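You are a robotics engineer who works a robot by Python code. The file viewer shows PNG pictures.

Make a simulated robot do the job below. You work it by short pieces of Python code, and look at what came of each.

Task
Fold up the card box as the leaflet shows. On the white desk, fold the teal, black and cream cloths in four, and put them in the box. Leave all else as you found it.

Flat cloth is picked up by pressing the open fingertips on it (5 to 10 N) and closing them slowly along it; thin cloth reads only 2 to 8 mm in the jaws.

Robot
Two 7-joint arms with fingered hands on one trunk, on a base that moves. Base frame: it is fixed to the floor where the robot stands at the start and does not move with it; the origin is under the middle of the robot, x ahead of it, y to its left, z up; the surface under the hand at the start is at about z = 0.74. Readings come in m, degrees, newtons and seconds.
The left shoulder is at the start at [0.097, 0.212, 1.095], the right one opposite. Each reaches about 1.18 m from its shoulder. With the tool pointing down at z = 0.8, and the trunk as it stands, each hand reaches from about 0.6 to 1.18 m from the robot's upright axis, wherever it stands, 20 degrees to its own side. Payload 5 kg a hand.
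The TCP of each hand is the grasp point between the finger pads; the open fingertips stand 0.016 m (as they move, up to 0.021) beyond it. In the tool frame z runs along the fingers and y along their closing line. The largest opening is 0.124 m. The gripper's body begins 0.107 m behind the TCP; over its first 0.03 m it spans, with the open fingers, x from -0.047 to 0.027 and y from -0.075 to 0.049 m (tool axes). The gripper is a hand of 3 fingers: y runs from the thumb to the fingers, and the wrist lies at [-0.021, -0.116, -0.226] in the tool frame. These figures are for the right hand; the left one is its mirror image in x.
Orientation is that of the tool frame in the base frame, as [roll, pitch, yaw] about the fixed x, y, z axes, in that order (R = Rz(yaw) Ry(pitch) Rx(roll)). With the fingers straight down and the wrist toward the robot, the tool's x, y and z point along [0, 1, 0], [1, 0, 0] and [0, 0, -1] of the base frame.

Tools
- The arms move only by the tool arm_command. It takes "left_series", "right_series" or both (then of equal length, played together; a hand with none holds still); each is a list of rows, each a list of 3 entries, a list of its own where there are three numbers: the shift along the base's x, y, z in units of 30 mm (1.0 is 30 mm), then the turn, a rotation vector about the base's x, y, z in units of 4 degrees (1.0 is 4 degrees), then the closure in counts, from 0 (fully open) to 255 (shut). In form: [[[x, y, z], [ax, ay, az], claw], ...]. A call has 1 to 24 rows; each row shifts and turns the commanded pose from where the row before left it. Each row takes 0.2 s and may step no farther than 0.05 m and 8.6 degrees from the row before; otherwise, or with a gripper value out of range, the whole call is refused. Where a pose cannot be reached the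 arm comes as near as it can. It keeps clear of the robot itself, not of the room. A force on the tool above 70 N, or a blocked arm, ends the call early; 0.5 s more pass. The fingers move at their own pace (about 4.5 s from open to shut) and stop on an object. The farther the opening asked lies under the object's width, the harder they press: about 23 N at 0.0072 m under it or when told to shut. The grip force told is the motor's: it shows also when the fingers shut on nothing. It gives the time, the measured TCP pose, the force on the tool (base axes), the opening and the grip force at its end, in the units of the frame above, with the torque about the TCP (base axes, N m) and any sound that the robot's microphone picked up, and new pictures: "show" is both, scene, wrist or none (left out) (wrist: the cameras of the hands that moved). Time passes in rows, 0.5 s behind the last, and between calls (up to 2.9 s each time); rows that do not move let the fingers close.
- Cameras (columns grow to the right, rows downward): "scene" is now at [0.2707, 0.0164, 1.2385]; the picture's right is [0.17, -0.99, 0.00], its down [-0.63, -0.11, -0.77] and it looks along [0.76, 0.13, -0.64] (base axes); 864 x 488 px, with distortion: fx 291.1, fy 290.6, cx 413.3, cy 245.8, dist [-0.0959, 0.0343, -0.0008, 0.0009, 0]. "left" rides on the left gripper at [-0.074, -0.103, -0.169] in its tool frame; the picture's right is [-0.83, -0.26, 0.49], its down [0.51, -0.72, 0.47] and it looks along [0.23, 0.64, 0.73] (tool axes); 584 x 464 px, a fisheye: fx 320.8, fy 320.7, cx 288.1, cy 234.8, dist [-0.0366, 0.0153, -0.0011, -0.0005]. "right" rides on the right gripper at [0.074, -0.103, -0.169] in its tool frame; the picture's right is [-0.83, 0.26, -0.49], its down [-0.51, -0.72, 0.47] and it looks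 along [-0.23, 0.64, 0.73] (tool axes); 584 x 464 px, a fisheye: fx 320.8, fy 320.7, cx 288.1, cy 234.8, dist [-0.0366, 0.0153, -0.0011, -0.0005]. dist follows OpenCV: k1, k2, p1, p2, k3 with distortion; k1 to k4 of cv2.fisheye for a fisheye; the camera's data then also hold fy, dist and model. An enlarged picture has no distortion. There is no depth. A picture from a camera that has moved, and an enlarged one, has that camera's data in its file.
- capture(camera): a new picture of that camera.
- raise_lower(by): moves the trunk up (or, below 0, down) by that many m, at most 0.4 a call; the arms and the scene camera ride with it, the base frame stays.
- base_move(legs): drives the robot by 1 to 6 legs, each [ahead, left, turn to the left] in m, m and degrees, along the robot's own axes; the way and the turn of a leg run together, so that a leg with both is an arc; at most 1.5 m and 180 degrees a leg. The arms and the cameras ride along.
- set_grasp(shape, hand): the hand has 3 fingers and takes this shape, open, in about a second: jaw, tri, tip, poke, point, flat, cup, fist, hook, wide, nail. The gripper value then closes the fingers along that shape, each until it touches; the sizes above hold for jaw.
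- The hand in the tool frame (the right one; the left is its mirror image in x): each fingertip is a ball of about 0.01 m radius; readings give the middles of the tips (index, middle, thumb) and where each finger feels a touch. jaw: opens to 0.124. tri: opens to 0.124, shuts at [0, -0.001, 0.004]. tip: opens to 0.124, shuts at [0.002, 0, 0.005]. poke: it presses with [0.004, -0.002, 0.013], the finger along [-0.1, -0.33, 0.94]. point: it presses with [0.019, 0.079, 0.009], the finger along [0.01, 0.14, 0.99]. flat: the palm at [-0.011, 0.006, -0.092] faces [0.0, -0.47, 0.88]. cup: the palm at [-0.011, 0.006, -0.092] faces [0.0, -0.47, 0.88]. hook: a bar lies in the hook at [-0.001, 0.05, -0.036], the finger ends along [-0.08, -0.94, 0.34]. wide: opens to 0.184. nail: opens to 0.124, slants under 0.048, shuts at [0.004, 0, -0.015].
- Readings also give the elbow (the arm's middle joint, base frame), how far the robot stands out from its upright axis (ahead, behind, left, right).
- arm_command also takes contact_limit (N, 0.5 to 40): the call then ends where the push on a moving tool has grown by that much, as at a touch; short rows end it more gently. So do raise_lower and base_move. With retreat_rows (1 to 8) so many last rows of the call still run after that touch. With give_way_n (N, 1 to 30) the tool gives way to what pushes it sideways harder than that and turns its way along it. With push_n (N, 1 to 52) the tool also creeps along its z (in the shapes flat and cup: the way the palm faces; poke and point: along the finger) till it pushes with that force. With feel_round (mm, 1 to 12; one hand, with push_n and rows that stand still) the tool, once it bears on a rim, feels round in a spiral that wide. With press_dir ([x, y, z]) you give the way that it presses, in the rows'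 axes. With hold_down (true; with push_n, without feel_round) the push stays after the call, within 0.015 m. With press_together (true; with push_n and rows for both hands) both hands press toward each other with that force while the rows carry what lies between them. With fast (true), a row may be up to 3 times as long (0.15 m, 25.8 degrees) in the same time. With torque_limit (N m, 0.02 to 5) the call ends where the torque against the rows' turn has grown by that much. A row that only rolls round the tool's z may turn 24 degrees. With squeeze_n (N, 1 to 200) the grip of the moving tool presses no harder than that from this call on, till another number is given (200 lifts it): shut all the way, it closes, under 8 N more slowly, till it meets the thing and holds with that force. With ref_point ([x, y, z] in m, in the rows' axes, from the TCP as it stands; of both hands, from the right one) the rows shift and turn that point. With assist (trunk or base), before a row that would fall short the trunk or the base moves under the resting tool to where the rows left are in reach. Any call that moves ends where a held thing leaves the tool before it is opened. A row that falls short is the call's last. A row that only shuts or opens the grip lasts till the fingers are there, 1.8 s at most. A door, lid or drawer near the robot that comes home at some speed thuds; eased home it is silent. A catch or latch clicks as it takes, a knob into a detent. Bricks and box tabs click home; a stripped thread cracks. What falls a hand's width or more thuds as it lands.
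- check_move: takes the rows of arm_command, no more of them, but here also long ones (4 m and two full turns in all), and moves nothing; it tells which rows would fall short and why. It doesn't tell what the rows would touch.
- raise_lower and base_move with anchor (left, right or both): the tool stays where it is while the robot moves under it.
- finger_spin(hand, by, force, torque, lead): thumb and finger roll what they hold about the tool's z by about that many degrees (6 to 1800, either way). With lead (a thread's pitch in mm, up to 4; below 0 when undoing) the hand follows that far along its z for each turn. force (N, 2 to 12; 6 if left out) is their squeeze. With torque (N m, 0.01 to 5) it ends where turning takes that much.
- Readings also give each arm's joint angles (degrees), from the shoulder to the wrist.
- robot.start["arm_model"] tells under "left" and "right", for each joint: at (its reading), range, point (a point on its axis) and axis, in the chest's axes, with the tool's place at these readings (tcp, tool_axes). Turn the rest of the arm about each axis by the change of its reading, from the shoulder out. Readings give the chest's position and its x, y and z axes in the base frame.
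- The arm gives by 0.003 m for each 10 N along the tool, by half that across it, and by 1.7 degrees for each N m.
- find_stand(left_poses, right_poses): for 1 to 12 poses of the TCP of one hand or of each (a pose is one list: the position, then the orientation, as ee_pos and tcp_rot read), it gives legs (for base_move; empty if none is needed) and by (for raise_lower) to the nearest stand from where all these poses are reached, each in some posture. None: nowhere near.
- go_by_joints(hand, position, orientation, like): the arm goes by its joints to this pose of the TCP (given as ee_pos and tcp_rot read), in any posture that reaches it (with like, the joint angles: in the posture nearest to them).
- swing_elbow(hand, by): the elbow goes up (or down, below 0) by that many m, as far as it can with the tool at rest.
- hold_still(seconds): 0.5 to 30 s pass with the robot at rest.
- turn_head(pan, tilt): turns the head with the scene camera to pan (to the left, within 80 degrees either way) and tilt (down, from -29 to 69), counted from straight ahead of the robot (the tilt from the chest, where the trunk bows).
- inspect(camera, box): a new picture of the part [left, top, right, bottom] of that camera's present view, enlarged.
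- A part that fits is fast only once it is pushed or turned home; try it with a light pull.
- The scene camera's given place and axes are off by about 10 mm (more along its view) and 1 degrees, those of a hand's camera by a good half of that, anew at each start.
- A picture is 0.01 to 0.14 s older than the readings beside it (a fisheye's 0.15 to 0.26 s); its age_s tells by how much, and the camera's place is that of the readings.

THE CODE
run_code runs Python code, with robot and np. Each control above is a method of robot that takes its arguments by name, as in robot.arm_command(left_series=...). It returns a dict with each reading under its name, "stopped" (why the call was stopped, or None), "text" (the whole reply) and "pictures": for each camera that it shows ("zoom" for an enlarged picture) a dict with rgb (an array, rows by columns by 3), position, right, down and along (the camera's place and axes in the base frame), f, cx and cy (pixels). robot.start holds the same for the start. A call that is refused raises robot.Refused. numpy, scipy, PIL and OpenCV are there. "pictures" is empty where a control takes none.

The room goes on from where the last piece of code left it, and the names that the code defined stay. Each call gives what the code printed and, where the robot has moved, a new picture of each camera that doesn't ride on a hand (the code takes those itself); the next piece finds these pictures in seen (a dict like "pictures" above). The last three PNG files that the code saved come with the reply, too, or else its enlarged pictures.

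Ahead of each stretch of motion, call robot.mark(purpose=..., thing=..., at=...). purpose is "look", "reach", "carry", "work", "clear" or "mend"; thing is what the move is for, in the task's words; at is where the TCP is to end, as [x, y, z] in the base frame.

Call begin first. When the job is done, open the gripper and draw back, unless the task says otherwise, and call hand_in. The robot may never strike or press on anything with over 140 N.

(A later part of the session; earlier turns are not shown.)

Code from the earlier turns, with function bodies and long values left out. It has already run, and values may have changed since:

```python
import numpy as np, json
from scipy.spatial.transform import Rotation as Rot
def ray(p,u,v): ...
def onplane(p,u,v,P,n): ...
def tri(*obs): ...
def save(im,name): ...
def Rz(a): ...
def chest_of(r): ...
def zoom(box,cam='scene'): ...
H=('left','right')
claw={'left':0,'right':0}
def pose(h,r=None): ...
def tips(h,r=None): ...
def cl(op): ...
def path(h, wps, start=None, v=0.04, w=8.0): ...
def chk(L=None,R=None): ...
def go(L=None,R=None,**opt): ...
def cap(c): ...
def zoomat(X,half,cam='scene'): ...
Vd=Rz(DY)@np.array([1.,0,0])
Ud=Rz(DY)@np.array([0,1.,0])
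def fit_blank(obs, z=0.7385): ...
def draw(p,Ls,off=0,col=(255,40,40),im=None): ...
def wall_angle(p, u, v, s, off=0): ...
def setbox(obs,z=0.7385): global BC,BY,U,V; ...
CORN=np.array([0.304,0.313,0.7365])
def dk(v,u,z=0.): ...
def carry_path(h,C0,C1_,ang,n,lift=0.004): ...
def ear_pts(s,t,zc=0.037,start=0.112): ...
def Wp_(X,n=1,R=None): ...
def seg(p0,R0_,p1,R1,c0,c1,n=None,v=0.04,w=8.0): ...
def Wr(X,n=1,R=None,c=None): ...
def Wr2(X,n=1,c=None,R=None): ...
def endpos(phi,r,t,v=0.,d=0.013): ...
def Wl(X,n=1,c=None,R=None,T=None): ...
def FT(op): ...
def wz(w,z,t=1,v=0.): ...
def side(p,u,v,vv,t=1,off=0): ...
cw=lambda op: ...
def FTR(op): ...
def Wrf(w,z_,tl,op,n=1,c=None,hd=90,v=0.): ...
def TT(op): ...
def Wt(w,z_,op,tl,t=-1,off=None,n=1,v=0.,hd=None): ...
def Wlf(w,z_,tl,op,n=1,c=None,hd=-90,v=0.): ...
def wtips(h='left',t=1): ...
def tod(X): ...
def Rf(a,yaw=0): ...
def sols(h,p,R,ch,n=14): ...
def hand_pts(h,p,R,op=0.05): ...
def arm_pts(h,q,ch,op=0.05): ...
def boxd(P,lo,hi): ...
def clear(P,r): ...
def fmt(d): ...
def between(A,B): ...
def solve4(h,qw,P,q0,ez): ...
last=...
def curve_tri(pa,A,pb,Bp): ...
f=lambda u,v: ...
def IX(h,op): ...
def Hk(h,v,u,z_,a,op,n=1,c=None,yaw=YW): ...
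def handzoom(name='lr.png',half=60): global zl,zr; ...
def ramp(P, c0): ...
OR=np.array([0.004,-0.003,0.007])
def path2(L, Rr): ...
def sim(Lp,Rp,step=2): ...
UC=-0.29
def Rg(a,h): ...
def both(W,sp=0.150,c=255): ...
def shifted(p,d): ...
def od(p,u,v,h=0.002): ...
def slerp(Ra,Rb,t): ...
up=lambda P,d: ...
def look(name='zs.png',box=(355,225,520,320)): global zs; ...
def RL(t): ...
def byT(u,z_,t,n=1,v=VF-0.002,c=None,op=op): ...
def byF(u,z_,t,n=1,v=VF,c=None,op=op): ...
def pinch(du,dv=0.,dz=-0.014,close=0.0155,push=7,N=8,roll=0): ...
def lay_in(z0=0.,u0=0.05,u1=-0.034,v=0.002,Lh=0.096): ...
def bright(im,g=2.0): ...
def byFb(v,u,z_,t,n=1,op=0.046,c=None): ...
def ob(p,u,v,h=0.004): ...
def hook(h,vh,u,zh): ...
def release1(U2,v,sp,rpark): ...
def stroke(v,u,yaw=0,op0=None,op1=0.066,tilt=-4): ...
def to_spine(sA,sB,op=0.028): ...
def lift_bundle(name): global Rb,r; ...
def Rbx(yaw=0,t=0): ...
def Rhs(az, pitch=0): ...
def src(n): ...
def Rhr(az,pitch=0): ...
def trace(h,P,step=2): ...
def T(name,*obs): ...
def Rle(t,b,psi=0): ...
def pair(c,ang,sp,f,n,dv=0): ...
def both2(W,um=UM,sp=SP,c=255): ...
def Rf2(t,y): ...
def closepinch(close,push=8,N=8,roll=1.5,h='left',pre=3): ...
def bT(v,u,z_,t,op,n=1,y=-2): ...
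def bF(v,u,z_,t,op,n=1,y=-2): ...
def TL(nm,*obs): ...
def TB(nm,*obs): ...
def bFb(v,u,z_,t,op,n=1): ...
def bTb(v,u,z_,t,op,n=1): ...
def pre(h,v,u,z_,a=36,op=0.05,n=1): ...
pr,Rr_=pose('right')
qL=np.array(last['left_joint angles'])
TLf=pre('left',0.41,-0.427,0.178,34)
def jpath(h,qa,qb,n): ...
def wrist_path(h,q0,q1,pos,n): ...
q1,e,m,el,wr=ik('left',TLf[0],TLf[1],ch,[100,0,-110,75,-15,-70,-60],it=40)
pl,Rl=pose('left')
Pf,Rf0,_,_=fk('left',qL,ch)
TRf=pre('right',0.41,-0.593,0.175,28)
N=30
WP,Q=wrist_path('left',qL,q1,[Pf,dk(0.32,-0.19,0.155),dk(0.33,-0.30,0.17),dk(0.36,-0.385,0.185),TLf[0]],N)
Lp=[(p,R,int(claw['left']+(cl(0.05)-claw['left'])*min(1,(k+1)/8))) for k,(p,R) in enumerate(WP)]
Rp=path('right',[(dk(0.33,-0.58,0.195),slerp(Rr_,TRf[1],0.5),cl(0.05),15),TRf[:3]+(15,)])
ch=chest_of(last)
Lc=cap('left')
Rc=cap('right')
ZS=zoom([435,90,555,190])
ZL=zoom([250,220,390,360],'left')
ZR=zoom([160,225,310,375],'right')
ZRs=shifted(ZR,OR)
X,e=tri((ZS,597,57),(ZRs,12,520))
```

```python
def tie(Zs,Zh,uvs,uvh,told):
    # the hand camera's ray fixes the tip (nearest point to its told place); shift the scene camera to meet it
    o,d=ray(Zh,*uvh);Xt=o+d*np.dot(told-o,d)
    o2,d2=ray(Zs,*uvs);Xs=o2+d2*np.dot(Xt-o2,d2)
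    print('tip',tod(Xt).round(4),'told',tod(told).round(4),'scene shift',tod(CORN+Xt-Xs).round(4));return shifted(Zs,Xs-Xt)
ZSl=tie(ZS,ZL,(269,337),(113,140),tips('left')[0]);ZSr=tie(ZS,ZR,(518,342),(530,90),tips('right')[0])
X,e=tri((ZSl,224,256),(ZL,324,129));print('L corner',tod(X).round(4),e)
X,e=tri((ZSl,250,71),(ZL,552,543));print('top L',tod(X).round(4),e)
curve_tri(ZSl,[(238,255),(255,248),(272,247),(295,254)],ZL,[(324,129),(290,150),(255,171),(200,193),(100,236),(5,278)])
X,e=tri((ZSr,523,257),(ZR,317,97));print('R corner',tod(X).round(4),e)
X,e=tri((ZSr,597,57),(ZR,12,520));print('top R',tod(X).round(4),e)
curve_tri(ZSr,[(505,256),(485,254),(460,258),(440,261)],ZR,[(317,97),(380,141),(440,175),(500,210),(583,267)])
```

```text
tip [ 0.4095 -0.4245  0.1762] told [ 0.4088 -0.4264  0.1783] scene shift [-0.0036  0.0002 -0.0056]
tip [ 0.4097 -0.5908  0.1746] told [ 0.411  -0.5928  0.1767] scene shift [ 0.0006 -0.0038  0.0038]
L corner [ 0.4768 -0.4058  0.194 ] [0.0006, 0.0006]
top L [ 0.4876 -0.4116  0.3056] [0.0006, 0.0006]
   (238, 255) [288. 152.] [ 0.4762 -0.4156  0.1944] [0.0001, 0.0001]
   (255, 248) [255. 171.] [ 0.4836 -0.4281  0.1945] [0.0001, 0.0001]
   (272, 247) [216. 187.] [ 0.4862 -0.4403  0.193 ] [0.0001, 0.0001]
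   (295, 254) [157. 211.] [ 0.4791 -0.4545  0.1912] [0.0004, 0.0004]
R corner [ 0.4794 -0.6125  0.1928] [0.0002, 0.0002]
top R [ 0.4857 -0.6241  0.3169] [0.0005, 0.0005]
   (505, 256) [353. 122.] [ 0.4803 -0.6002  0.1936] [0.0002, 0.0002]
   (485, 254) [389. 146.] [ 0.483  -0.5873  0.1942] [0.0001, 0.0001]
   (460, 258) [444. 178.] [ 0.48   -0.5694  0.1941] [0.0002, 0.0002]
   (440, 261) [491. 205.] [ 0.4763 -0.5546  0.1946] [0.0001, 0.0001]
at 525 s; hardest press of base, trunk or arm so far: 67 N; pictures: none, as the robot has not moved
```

```python
Lp=hook('left',0.482,-0.4255,0.1945);Rp=hook('right',0.482,-0.5945,0.194)
print(len(Lp),len(Rp));sim(Lp,Rp,1);chk(Lp,Rp)
robot.mark(purpose='reach',thing='cream cloth',at=list(Lp[-1][0]))
r=go(Lp[:9],Rp[:9])
ZS=zoom([435,90,555,190]);ZL=zoom([210,200,380,370],'left');ZR=zoom([200,200,370,370],'right')
save(bright(ZS['rgb'],1.4),'z1.png');save(bright(ZL['rgb'],1.3),'z2.png');save(bright(ZR['rgb'],1.3),'z3.png')
```

```text
21 21
{'l_desk': 0.091, 'l_box': 0.116, 'l_rail': -0.011, 'l_wall': 0.072, 'r_desk': 0.09, 'r_rail': -0.011, 'r_orange': 0.005, 'r_wall': 0.072} between 0.082 margin 19 {'left': [92.0, -0.0, -97.0, 54.0, -32.0, -59.0, -65.0], 'right': [65.0, 34.0, -42.0, 70.0, -93.0, -8.0, -39.0]}
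21 rows: every row is in reach
left fingertips at the last pose, as now bent (base frame): [[0.831, -0.064, 0.924], [0.83, -0.088, 0.924], [0.784, -0.07, 0.977]]
right fingertips at the last pose, as now bent (base frame): [[0.848, -0.228, 0.924], [0.842, -0.204, 0.923], [0.8, -0.23, 0.976]]
t 527.3 stopped: None
left [0.8056, -0.0683, 0.9579] [-50.1, -0.3, -92.1] F [-0.6, -2.1, 0.0] op 0.0487 g 0.1 elb [0.324, 0.249, 1.0838] q [98.0, -0.3, -106.5, 55.3, -24.1, -61.9, -60.8]
right [0.8214, -0.2277, 0.957] [-50.2, 0.1, -76.0] F [-0.1, 0.1, -0.1] op 0.0487 g 0.0 elb [0.1478, -0.375, 0.9309] q [63.7, 32.2, -36.7, 70.5, -90.9, -4.7, -44.6]
at 527 s; hardest press of base, trunk or arm so far: 67 N; pictures: scene, z1.png, z2.png, z3.png
```

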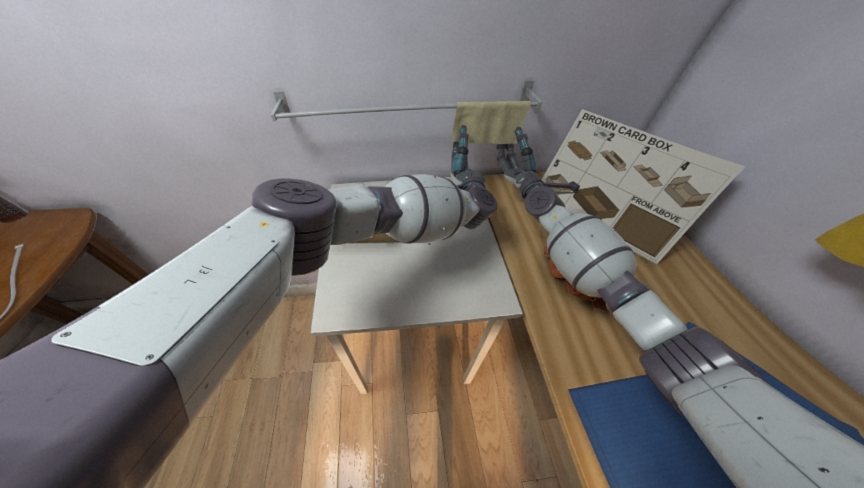

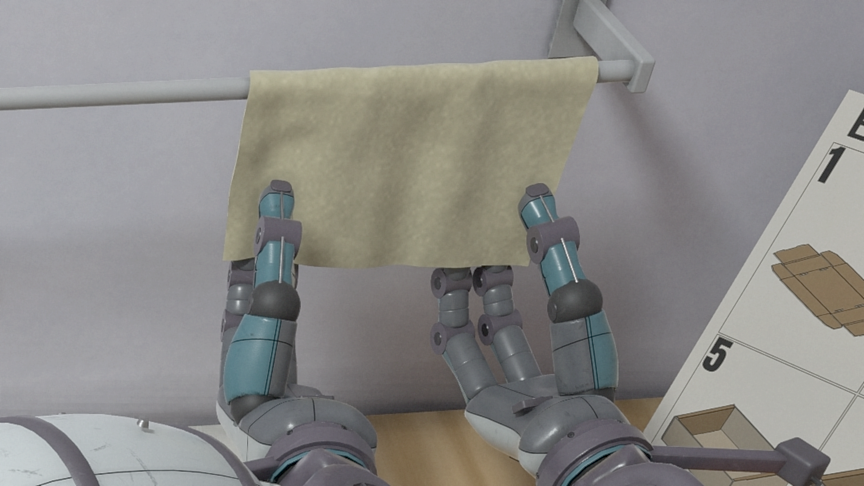

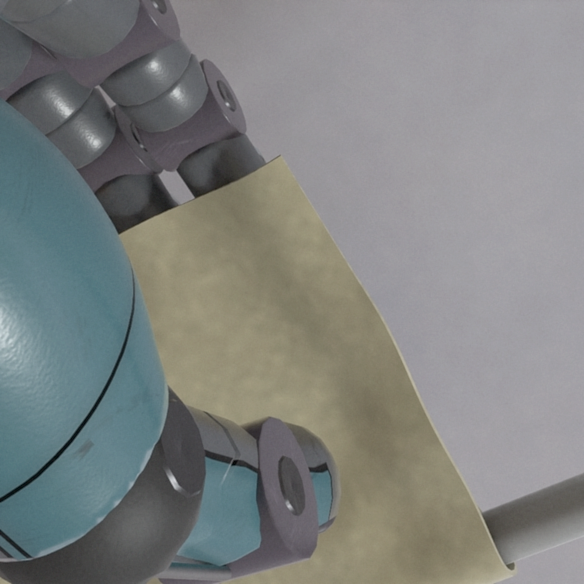

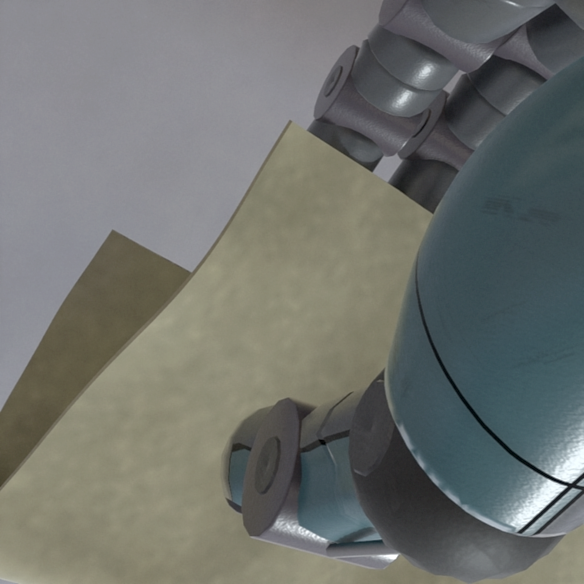

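```python
r=go(Lp[9:],Rp[9:],squeeze_n=15)
ZS=zoom([435,90,555,190]);ZL=zoom([210,200,380,370],'left');ZR=zoom([200,200,370,370],'right')
save(bright(ZS['rgb'],1.4),'z1.png');save(bright(ZL['rgb'],1.3),'z2.png');save(bright(ZR['rgb'],1.3),'z3.png')
ch=chest_of(last);print(r['left_fingertips'],r['right_fingertips'],tod(pose('left')[0]),tod(pose('right')[0]-OR))
for h in H: print(h,{a:round(float(b),3) for a,b in clear(*arm_pts(h,np.array(last[h+'_joint angles']),ch)).items() if b<0.15})
```

```text
t 530.6 stopped: None
left [0.8046, -0.0699, 0.9474] [-50.1, 0.2, -92.1] F [-0.7, -2.8, 0.3] op 0.0 g 15.0 elb [0.321, 0.2442, 1.077] q [97.2, -0.8, -106.8, 54.0, -24.9, -61.7, -60.4]
right [0.8203, -0.2241, 0.9475] [-49.6, -0.1, -76.0] F [-0.4, 0.7, -0.1] op 0.0 g 15.7 elb [0.152, -0.382, 0.9401] q [65.2, 33.5, -41.6, 69.5, -96.4, -8.5, -36.1]
   left_mean force : [-0.76, -2.2, 0.39]
   right_mean force : [-0.21, 0.12, -0.05]
[[-0.0095, 0.0072, 0.0064], [0.0155, 0.0036, 0.005], [0.0005, -0.0118, 0.0054]] [[0.0081, 0.0048, 0.0044], [-0.0151, 0.0022, 0.0046], [-0.0003, -0.0111, 0.0046]] [ 0.4586 -0.4323  0.2109] [ 0.4547 -0.5839  0.204 ]
left {'desk': 0.102, 'box': 0.126, 'rail': -0.011, 'wall': 0.089}
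right {'desk': 0.1, 'rail': -0.011, 'orange': 0.012, 'wall': 0.089}
at 531 s; hardest press of base, trunk or arm so far: 67 N; pictures: scene, z1.png, z2.png, z3.png
```

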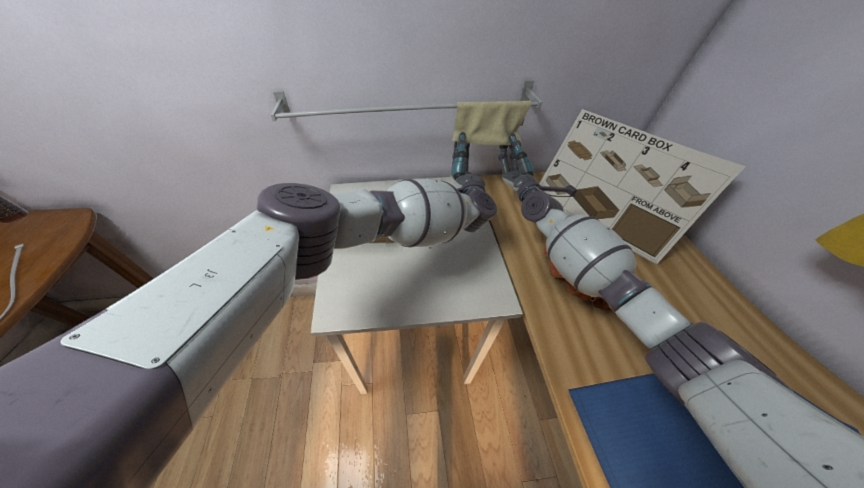

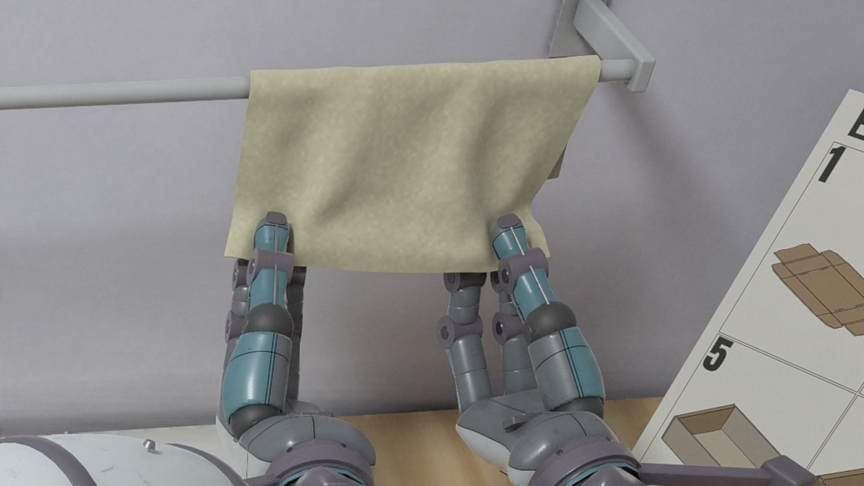

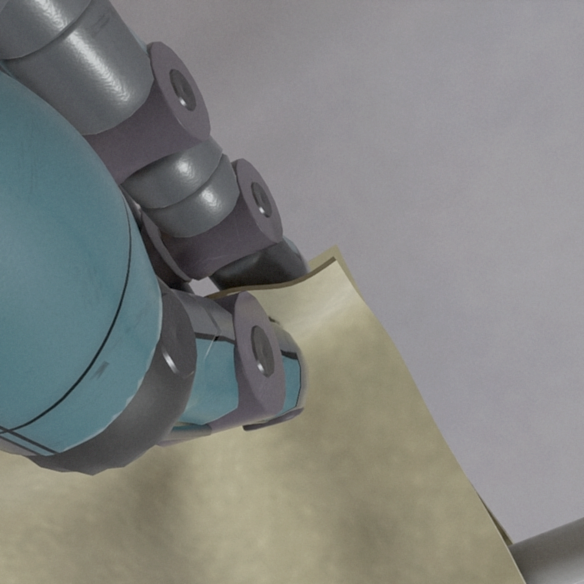

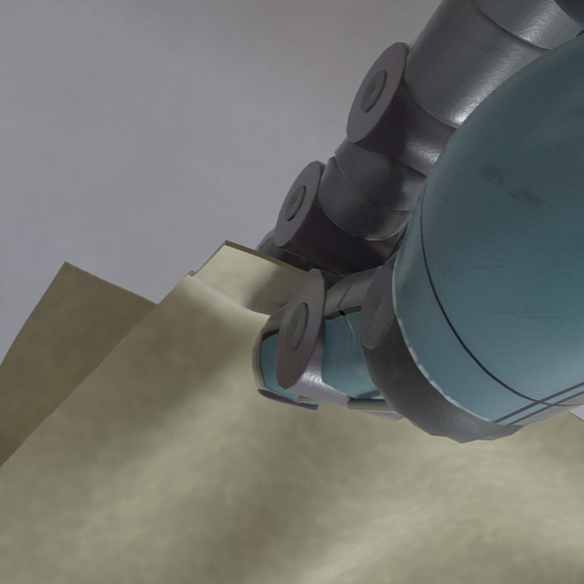

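```python
uc=-0.508
Lp,Rp=path2(*both([(uc,.43,.26,25,3),(uc,.385,.345,3,4),(uc+.012,.32,.415,-18,4),(-0.43,.25,.39,-26,4),(-0.34,.155,.31,-34,5),(UC-0.005,.085,.255,-39,4),(UC,.07,.228,-40,2)],sp=0.152))
sim(Lp,Rp,1);trace('left',Lp,3);trace('right',Rp,2);chk(Lp,Rp)
```

```text
{'l_rail': 0.008, 'l_wall': 0.115, 'r_rail': 0.007, 'r_orange': 0.06, 'r_wall': 0.114} between 0.082 margin 14 {'left': [106.0, 38.0, -86.0, 129.0, 68.0, -87.0, -84.0], 'right': [123.0, 52.0, -103.0, 130.0, 77.0, -70.0, -105.0]}
0 [  99.    2. -103.   62.  -19.  -62.  -67.] 0.0 25 [0.33 0.27 1.09]
3 [104.   7. -96.  77.   4. -67. -83.] 0.0 30 [0.34 0.31 1.14]
6 [110.   9. -89.  84.  29. -74. -95.] 0.0 32 [0.35 0.33 1.19]
9 [ 114.   10.  -81.   87.   49.  -84. -101.] 0.0 31 [0.35 0.34 1.23]
12 [ 115.   14.  -77.   94.   59.  -90. -100.] 0.0 25 [0.35 0.37 1.24]
15 [112.  21. -76. 104.  64. -93. -96.] 0.0 22 [0.33 0.42 1.22]
18 [109.  28. -77. 115.  67. -94. -92.] 0.0 21 [0.31 0.48 1.19]
21 [105.  34. -78. 123.  69. -93. -89.] 0.0 21 [0.29 0.52 1.17]
24 [103.  37. -80. 129.  68. -91. -86.] 0.0 15 [0.27 0.55 1.15]
25 [102.  38. -81. 129.  67. -90. -85.] 0.0 15 [0.26 0.55 1.15]
0 [ 74.  42. -59.  76. -52. -14. -66.] 0.0 65 [ 0.16 -0.44  1.  ]
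2 [ 94.  51. -85.  86. -15. -21. -81.] 0.0 58 [ 0.18 -0.49  1.12]
4 [ 116.   55. -106.   94.   17.  -24.  -96.] 0.0 41 [ 0.18 -0.51  1.23]
6 [ 137.   53. -125.   97.   49.  -25. -113.] 0.0 22 [ 0.17 -0.5   1.33]
8 [ 149.   51. -133.   99.   78.  -31. -131.] 0.0 14 [ 0.16 -0.49  1.4 ]
10 [ 154.   51. -130.   99.   96.  -44. -143.] 0.0 16 [ 0.14 -0.49  1.42]
12 [ 153.   52. -127.  104.   94.  -49. -138.] 0.0 17 [ 0.14 -0.5   1.42]
14 [ 152.   52. -124.  109.   94.  -54. -133.] 0.0 18 [ 0.14 -0.5   1.41]
16 [ 149.   52. -122.  114.   91.  -56. -126.] 0.0 21 [ 0.15 -0.5   1.4 ]
18 [ 146.   51. -120.  119.   89.  -58. -120.] 0.0 24 [ 0.16 -0.49  1.39]
20 [ 143.   50. -119.  124.   86.  -59. -114.] 0.0 20 [ 0.18 -0.49  1.38]
22 [ 140.   49. -118.  127.   84.  -61. -108.] 0.0 17 [ 0.19 -0.48  1.36]
24 [ 137.   49. -117.  130.   81.  -61. -104.] 0.0 14 [ 0.2  -0.48  1.35]
25 [ 134.   49. -116.  130.   80.  -62. -103.] 0.0 14 [ 0.2  -0.48  1.33]
26 rows: every row is in reach
left fingertips at the last pose, as now bent (base frame): [[0.395, 0.114, 0.955], [0.4, 0.092, 0.963], [0.407, 0.109, 0.97]]
right fingertips at the last pose, as now bent (base frame): [[0.417, -0.054, 0.963], [0.416, -0.031, 0.969], [0.426, -0.046, 0.977]]
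at 531 s; hardest press of base, trunk or arm so far: 67 N; pictures: scene
```

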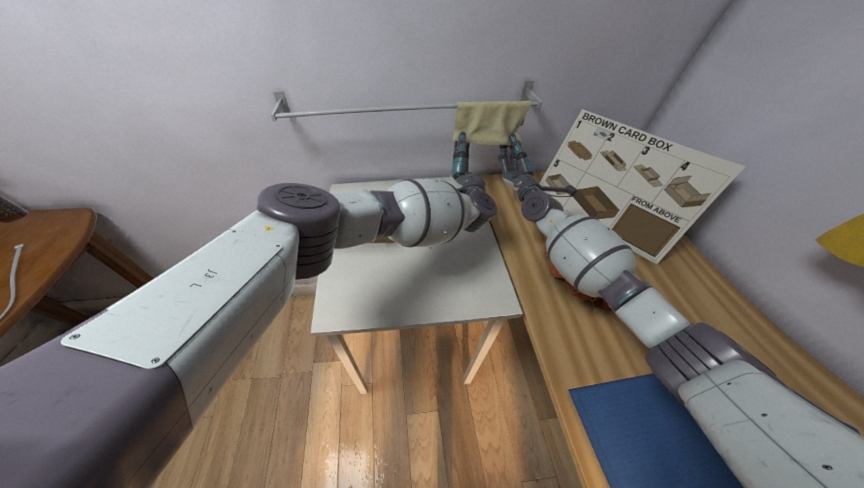

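```python
robot.mark(purpose='carry',thing='cream cloth',at=list(Lp[-1][0]))
r=go(Lp,Rp)
ZS=zoomat(dk(0.09,UC,0.12),85);Lc=cap('left');Rc=cap('right')
save(bright(ZS['rgb'],1.4),'z1.png');save(bright(Lc['rgb'],1.3),'l.png');save(bright(Rc['rgb'],1.3),'r.png')
```

```text
t 537.5 stopped: None
left [0.3946, 0.1069, 0.9653] [-129.6, -7.9, -85.6] F [0.6, -3.9, 0.1] op 0.0 g 15.1 elb [0.262, 0.5492, 1.145] q [101.4, 37.5, -80.4, 129.7, 66.7, -91.0, -85.1]
right [0.4128, -0.048, 0.9703] [-130.3, 7.5, -82.3] F [-1.0, 3.6, 0.1] op 0.0 g 14.9 elb [0.201, -0.48, 1.324] q [132.8, 49.5, -114.2, 130.7, 79.6, -63.6, -103.9]
at 538 s; hardest press of base, trunk or arm so far: 67 N; pictures: scene, z1.png, l.png, r.png
```

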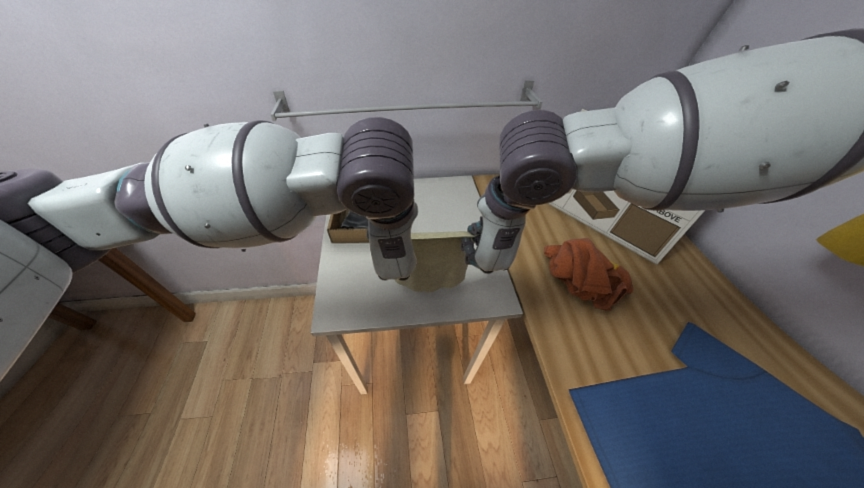

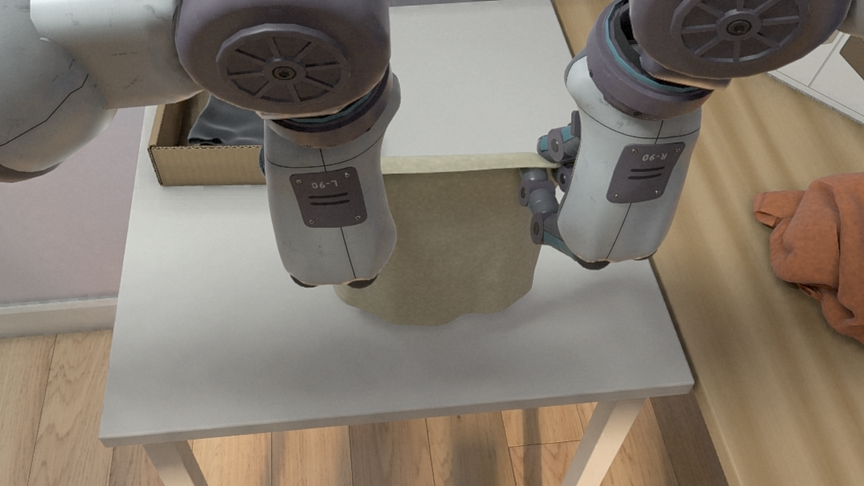

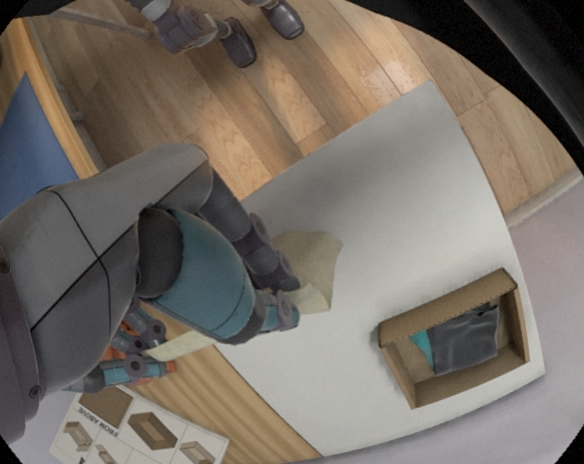

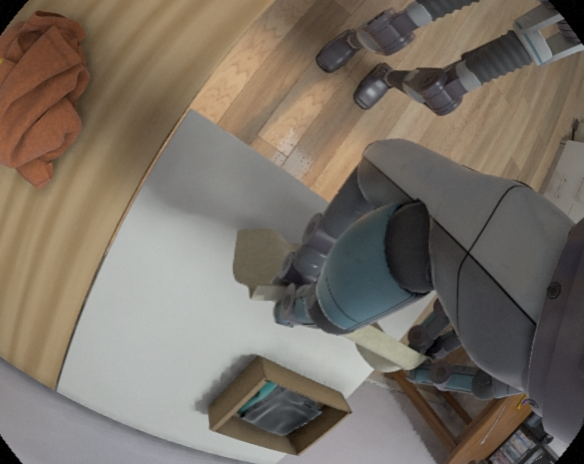

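```python
Rcs=shifted(Rc,OR)
X,e=tri((ZS,335,290),(Lc,343,242));print('bl',tod(X).round(4),e)
X,e=tri((ZS,532,289),(Rcs,238,230));print('br',tod(X).round(4),e)
X,e=tri((ZS,430,324),(Lc,290,232));print('mid?',tod(X).round(4),e)
ZS=zoomat(dk(0.08,UC,0.06),45);ZL=zoom([240,200,370,330],'left');ZR=zoom([210,200,330,320],'right')
save(bright(ZS['rgb'],1.4),'z1.png');save(bright(ZL['rgb'],1.3),'z2.png');save(bright(ZR['rgb'],1.3),'z3.png')
```

```text
bl [ 0.1124 -0.2044  0.0236] [0.0026, 0.0026]
br [ 0.0881 -0.3819  0.0442] [0.0034, 0.0034]
mid? [ 0.0771 -0.2804 -0.0069] [0.0154, 0.0154]
at 541 s; hardest press of base, trunk or arm so far: 67 N; pictures: z1.png, z2.png, z3.png
```

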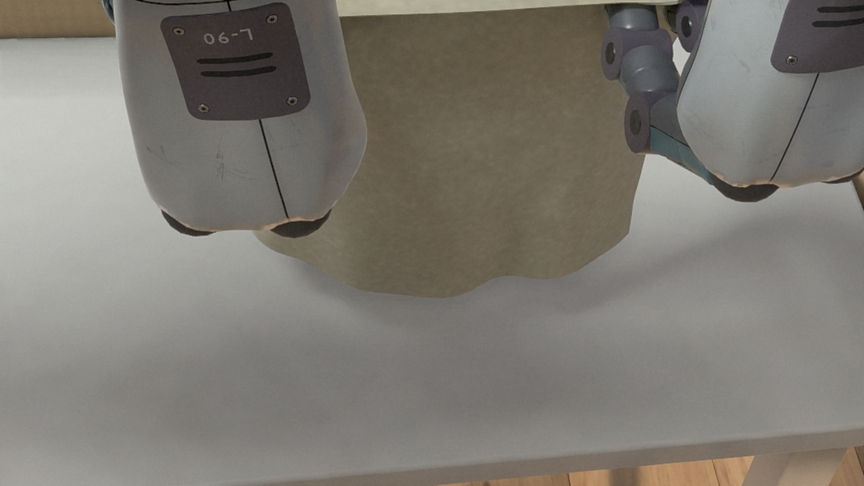

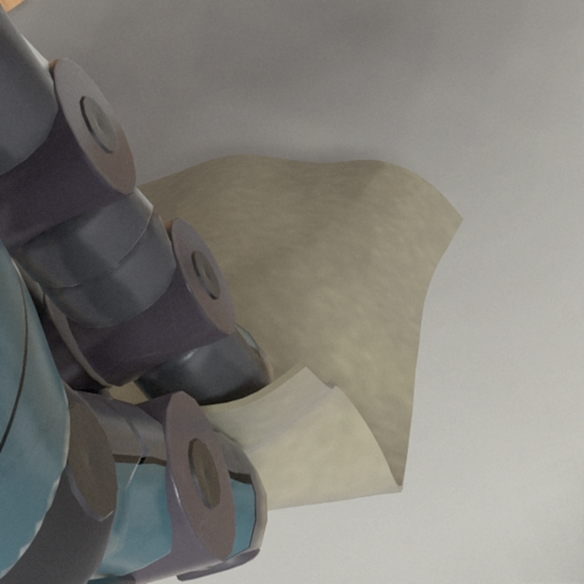

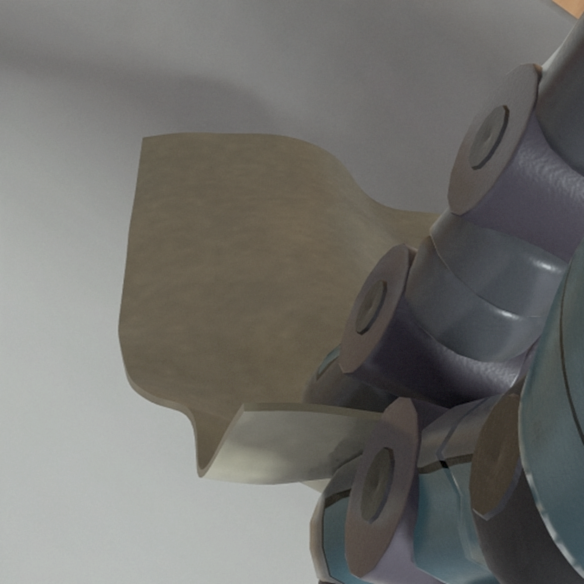

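```python
Lp,Rp=path2(*both([(UC,.073,.193,-40,2),(UC,.106,.169,-40,2),(UC,.141,.137,-40,2),(UC,.170,.104,-40,2),(UC,.181,.088,-40,1)],sp=0.149))
robot.mark(purpose='work',thing='cream cloth',at=list(Lp[-1][0]))
r=go(Lp,Rp)
ZS=zoomat(dk(0.14,UC,0.04),50);Lc=cap('left');Rc=cap('right')
save(bright(ZS['rgb'],1.4),'z1.png');save(bright(Lc['rgb'],1.3),'l.png');save(bright(Rc['rgb'],1.3),'r.png')
```

```text
t 543.0 stopped: None
left [0.5063, 0.117, 0.8239] [-130.1, -7.8, -85.5] F [-0.1, -0.9, 0.7] op 0.0 g 15.3 elb [0.2529, 0.534, 1.09] q [93.9, 35.5, -85.9, 109.5, 58.2, -77.5, -99.3]
right [0.5268, -0.0326, 0.8328] [-129.7, 7.9, -82.8] F [-0.8, 0.1, 0.1] op 0.0 g 14.7 elb [0.261, -0.421, 1.253] q [120.0, 40.0, -117.2, 109.5, 73.6, -53.0, -110.8]
at 543 s; hardest press of base, trunk or arm so far: 67 N; pictures: scene, z1.png, l.png, r.png
```

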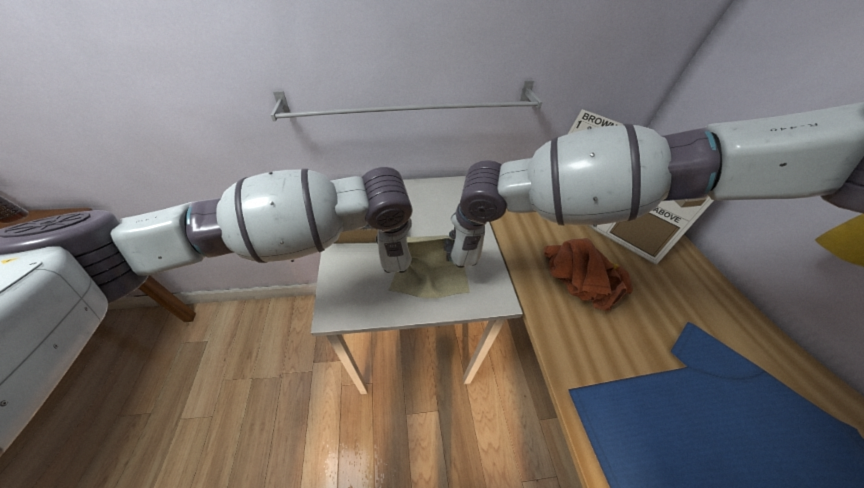

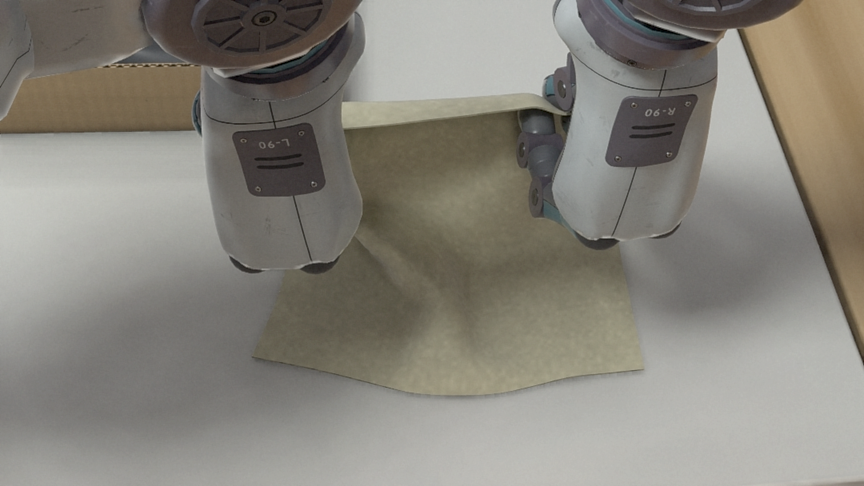

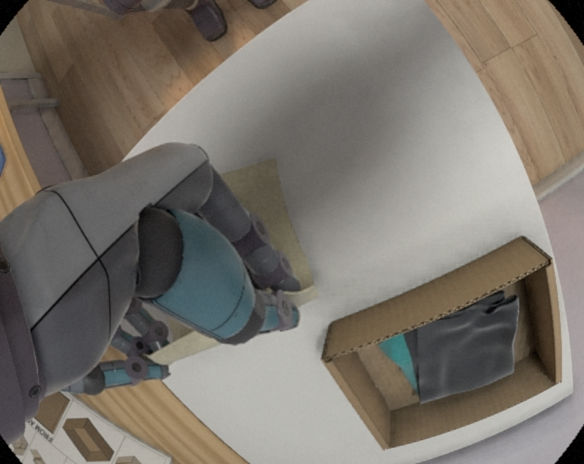

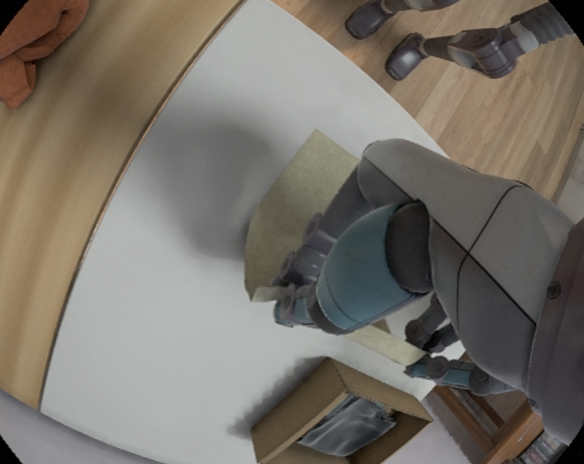

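```python
Rcs=shifted(Rc,OR)
print('L',od(ZS,254,357),od(Lc,275,158),'R',od(ZS,644,370),od(Rcs,318,129),'mid',od(ZS,460,395,0.004))
ZS=zoomat(dk(0.12,UC,0.02),32);ZL=zoom([190,130,350,330],'left');ZR=zoom([220,110,390,320],'right')
save(np.clip((ZS['rgb'].astype(float)-50)*2.0,0,255).astype(np.uint8),'z1.png');save(bright(ZL['rgb'],1.3),'z2.png');save(bright(ZR['rgb'],1.3),'z3.png')
```

```text
L [ 0.1018 -0.19  ] [ 0.0967 -0.1841] R [ 0.0736 -0.3991] [ 0.0731 -0.3909] mid [ 0.0667 -0.298 ]
at 543 s; hardest press of base, trunk or arm so far: 67 N; pictures: z1.png, z2.png, z3.png
```

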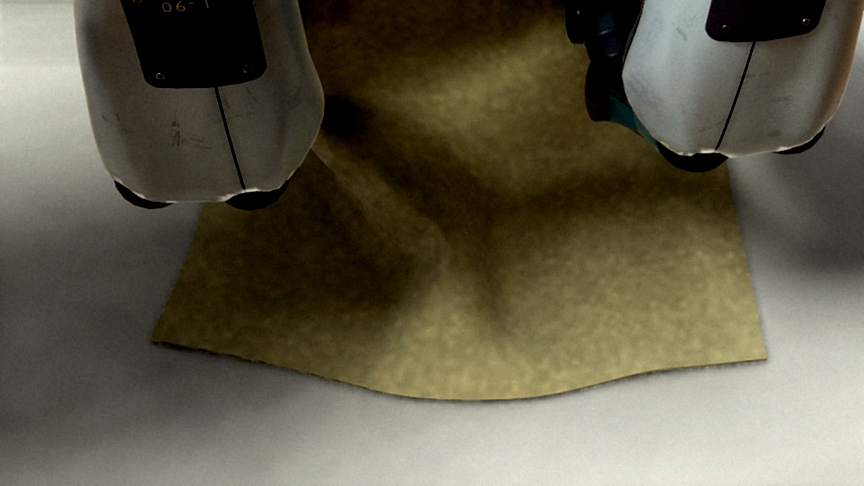

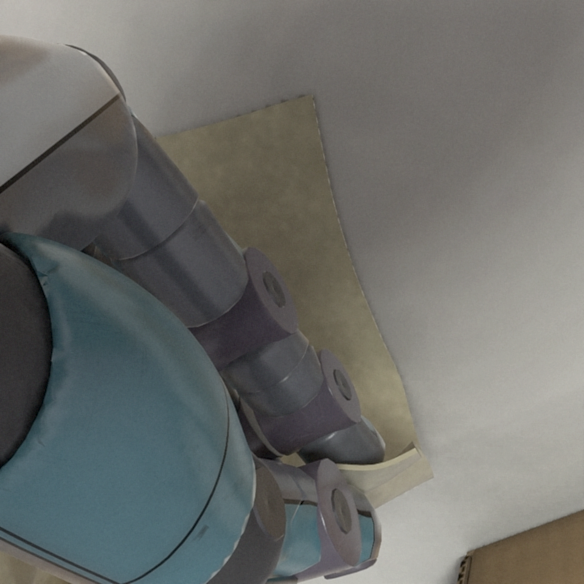

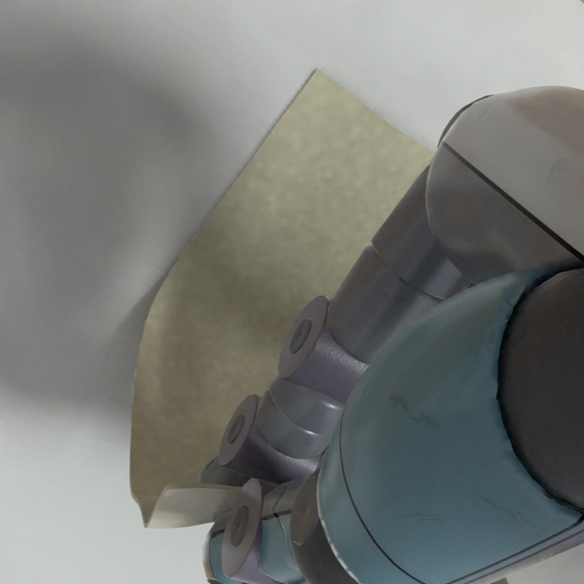

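```python
def both3(W,sp=0.149,c=255,uc=UC):
    # W: (v right, v left, z, a, rows[, uc])
    L=[];Rr=[]
    for w in W:
        vr,vl,z_,a,n=w[:5];u=w[5] if len(w)>5 else uc;du=np.sqrt(sp**2-(vl-vr)**2);Y=Rz(-np.degrees(np.arctan2(vl-vr,du)))
        L.append((dk(vl,u+du/2,z_),Y@Rg(a,'left'),c,n));Rr.append((dk(vr,u-du/2,z_)+OR,Y@Rg(a,'right'),c,n))
    return L,Rr
Lp,Rp=path2(*both3([(.200,.212,.070,-41,2,UC-0.003),(.222,.240,.050,-42,3,UC-0.007)]))
sim(Lp,Rp,1)
r=go(Lp,Rp)
ZS=zoomat(dk(0.14,UC,0.02),40);ZL=zoom([190,110,370,330],'left');ZR=zoom([210,90,410,320],'right')
save(np.clip((ZS['rgb'].astype(float)-40)*1.7,0,255).astype(np.uint8),'z1.png');save(bright(ZL['rgb'],1.3),'z2.png');save(bright(ZR['rgb'],1.3),'z3.png')
```

```text
{'l_desk': 0.028, 'l_box': 0.003, 'r_desk': 0.035, 'r_box': 0.116} between 0.078 margin 31 {'left': [94.0, 33.0, -87.0, 98.0, 63.0, -72.0, -114.0], 'right': [112.0, 37.0, -110.0, 100.0, 74.0, -56.0, -111.0]}
t 544.5 stopped: None
left [0.566, 0.1161, 0.7869] [-132.2, -8.2, -91.8] F [0.0, -1.9, 0.5] op 0.0 g 15.0 elb [0.264, 0.5152, 1.086] q [94.0, 32.8, -86.7, 97.6, 63.5, -71.6, -114.3]
right [0.5672, -0.0365, 0.7938] [-131.7, 8.0, -90.1] F [-0.6, 0.9, 0.2] op 0.0 g 15.0 elb [0.2811, -0.3921, 1.2308] q [116.9, 35.8, -117.2, 100.2, 76.1, -51.8, -108.8]
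at 545 s; hardest press of base, trunk or arm so far: 67 N; pictures: scene, z1.png, z2.png, z3.png
```

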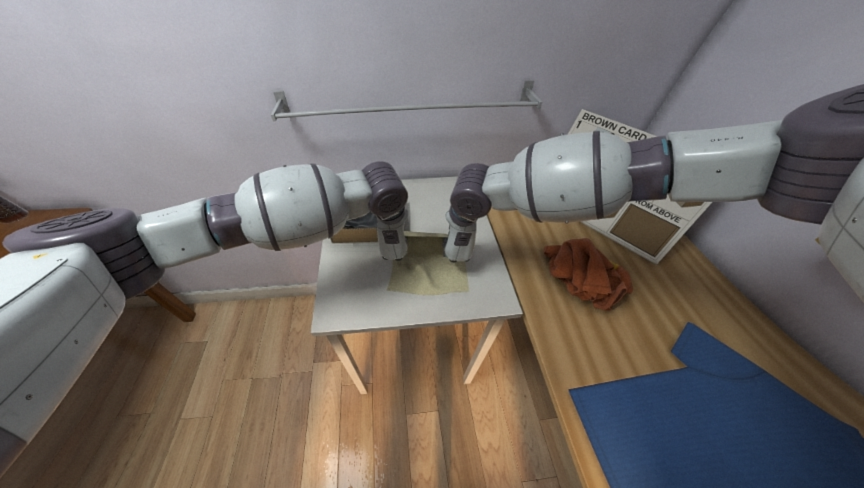

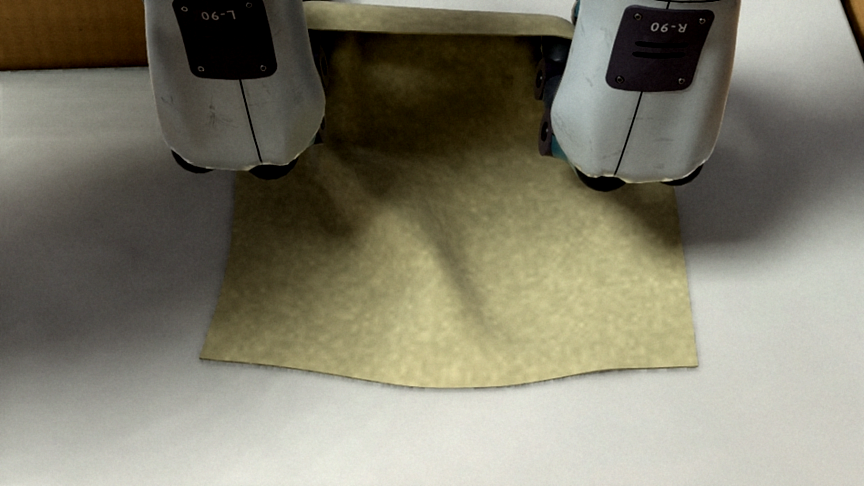

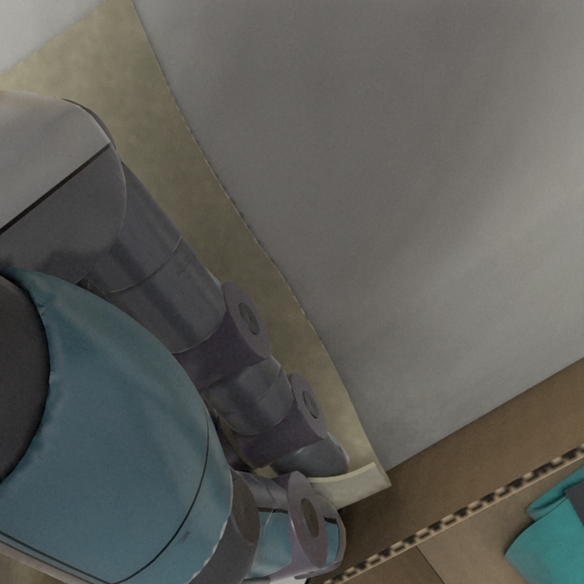

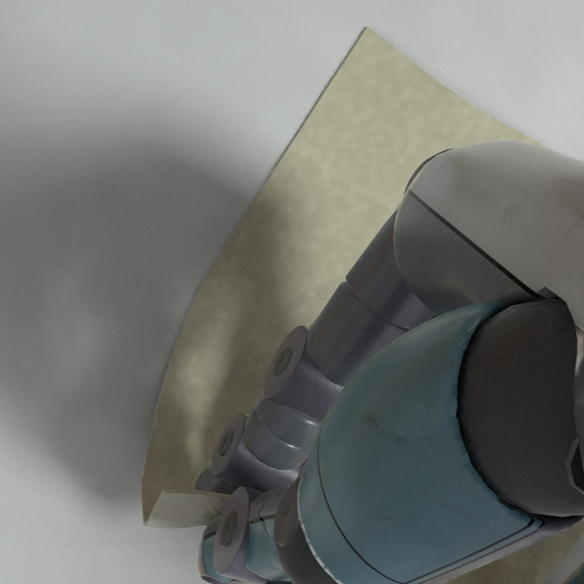

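```python
print('L',od(ZS,200,358),'R',od(ZS,697,366),od(shifted(ZR,OR),367,27),'mid',od(ZS,455,387,0.003),'side L',od(ZS,235,175,.003),'side R',od(ZS,675,188,.003))
print('left side (left cam)',[od(ZL,*q).tolist() for q in((135,3),(190,130),(260,245),(310,325))])
print('right side (right cam)',[od(shifted(ZR,OR),*q).tolist() for q in((300,130),(215,255),(165,380))])
```

```text
L [ 0.1014 -0.1847] R [ 0.0771 -0.3976] [ 0.0784 -0.3913] mid [ 0.0762 -0.2924] side L [ 0.1987 -0.2046] side R [ 0.1716 -0.4081]
left side (left cam) [[0.1019, -0.1809], [0.1402, -0.1929], [0.181, -0.1991], [0.2106, -0.2032]]
right side (right cam) [[0.1151, -0.3953], [0.1623, -0.4014], [0.207, -0.3972]]
at 545 s; hardest press of base, trunk or arm so far: 67 N; pictures: none, as the robot has not moved
```

```python
d=0.0085
W=[(v-d,v+d,z_,a,n,u) for v,z_,a,n,u in ((.214,.072,-41,2,-.300),(.190,.084,-41,2,-.301),(.162,.078,-42,2,-.2985),(.137,.062,-44,2,-.2955),(.120,.044,-46,2,-.293),(.108,.029,-48,2,-.292))]
Lp,Rp=path2(*both3(W));sim(Lp,Rp,1)
robot.mark(purpose='work',thing='cream cloth',at=list(Lp[-1][0]))
r=go(Lp,Rp)
ZS=zoomat(dk(0.14,UC,0.02),40);ZL=zoom([190,150,410,400],'left');ZR=zoom([170,150,410,400],'right')
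save(np.clip((ZS['rgb'].astype(float)-40)*1.7,0,255).astype(np.uint8),'z1.png');save(bright(ZL['rgb'],1.5),'z2.png');save(bright(ZR['rgb'],1.5),'z3.png')
```

```text
{'l_desk': 0.007, 'l_box': 0.013, 'r_desk': 0.014, 'r_box': 0.12} between 0.078 margin 29 {'left': [91.0, 36.0, -90.0, 111.0, 63.0, -75.0, -104.0], 'right': [107.0, 44.0, -107.0, 114.0, 69.0, -62.0, -104.0]}
t 547.5 stopped: None
left [0.4422, 0.1079, 0.765] [-137.7, -7.7, -90.9] F [0.0, -1.3, 0.5] op 0.0 g 15.2 elb [0.2401, 0.5391, 1.068] q [90.3, 36.1, -88.8, 111.2, 61.9, -75.7, -103.9]
right [0.4448, -0.0441, 0.7722] [-138.1, 8.1, -90.2] F [-0.5, 0.7, 0.3] op 0.0 g 15.2 elb [0.255, -0.429, 1.2241] q [115.7, 41.1, -119.2, 114.0, 72.7, -54.4, -101.1]
at 547 s; hardest press of base, trunk or arm so far: 67 N; pictures: scene, z1.png, z2.png, z3.png
```

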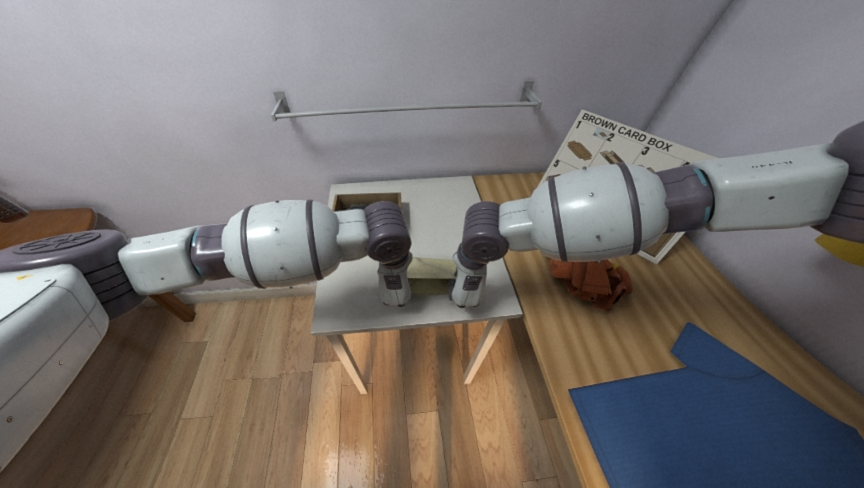

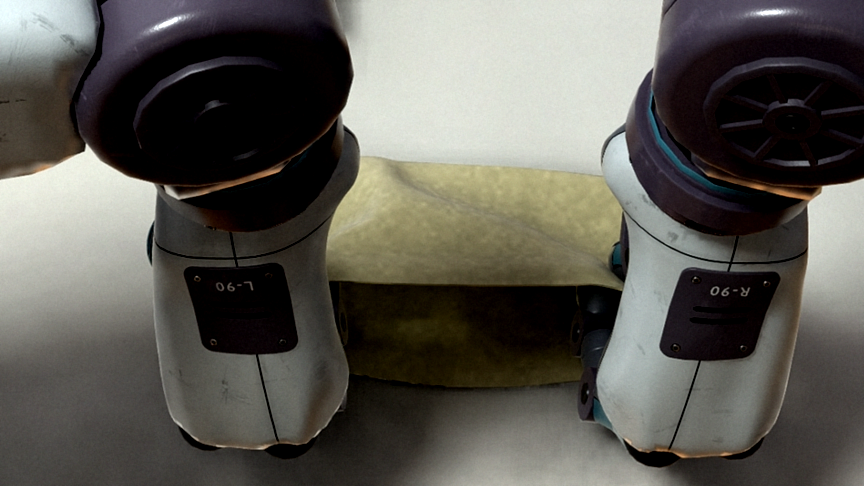

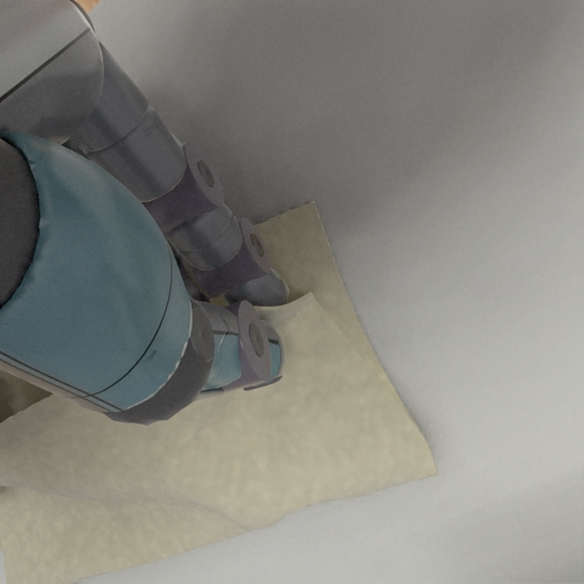

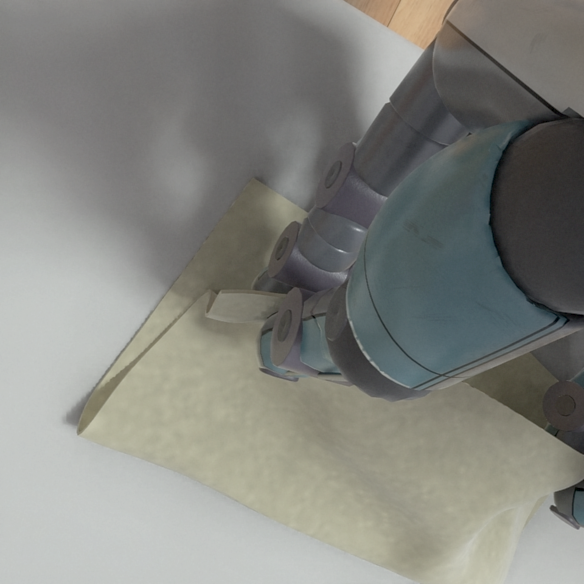

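```python
ZRs=shifted(ZR,OR)
print('fold L',od(ZL,437,473,.008),'fold R',od(ZRs,78,433,.010),'scene',od(ZS,370,157,.012),od(ZS,590,175,.012))
print('laid L',od(ZL,314,202),'laid R',od(ZRs,253,178))
print('held L',od(ZL,313,292,.032),'held R',od(ZRs,210,290,.032),'hem mid',od(ZS,470,285,.036))
```

```text
fold L [ 0.202  -0.2015] fold R [ 0.1707 -0.4098] scene [ 0.197  -0.2668] [ 0.1768 -0.3671]
laid L [ 0.102  -0.1791] laid R [ 0.0695 -0.3914]
held L [ 0.1228 -0.1874] held R [ 0.1036 -0.3978] hem mid [ 0.1059 -0.3003]
at 547 s; hardest press of base, trunk or arm so far: 67 N; pictures: none, as the robot has not moved
```

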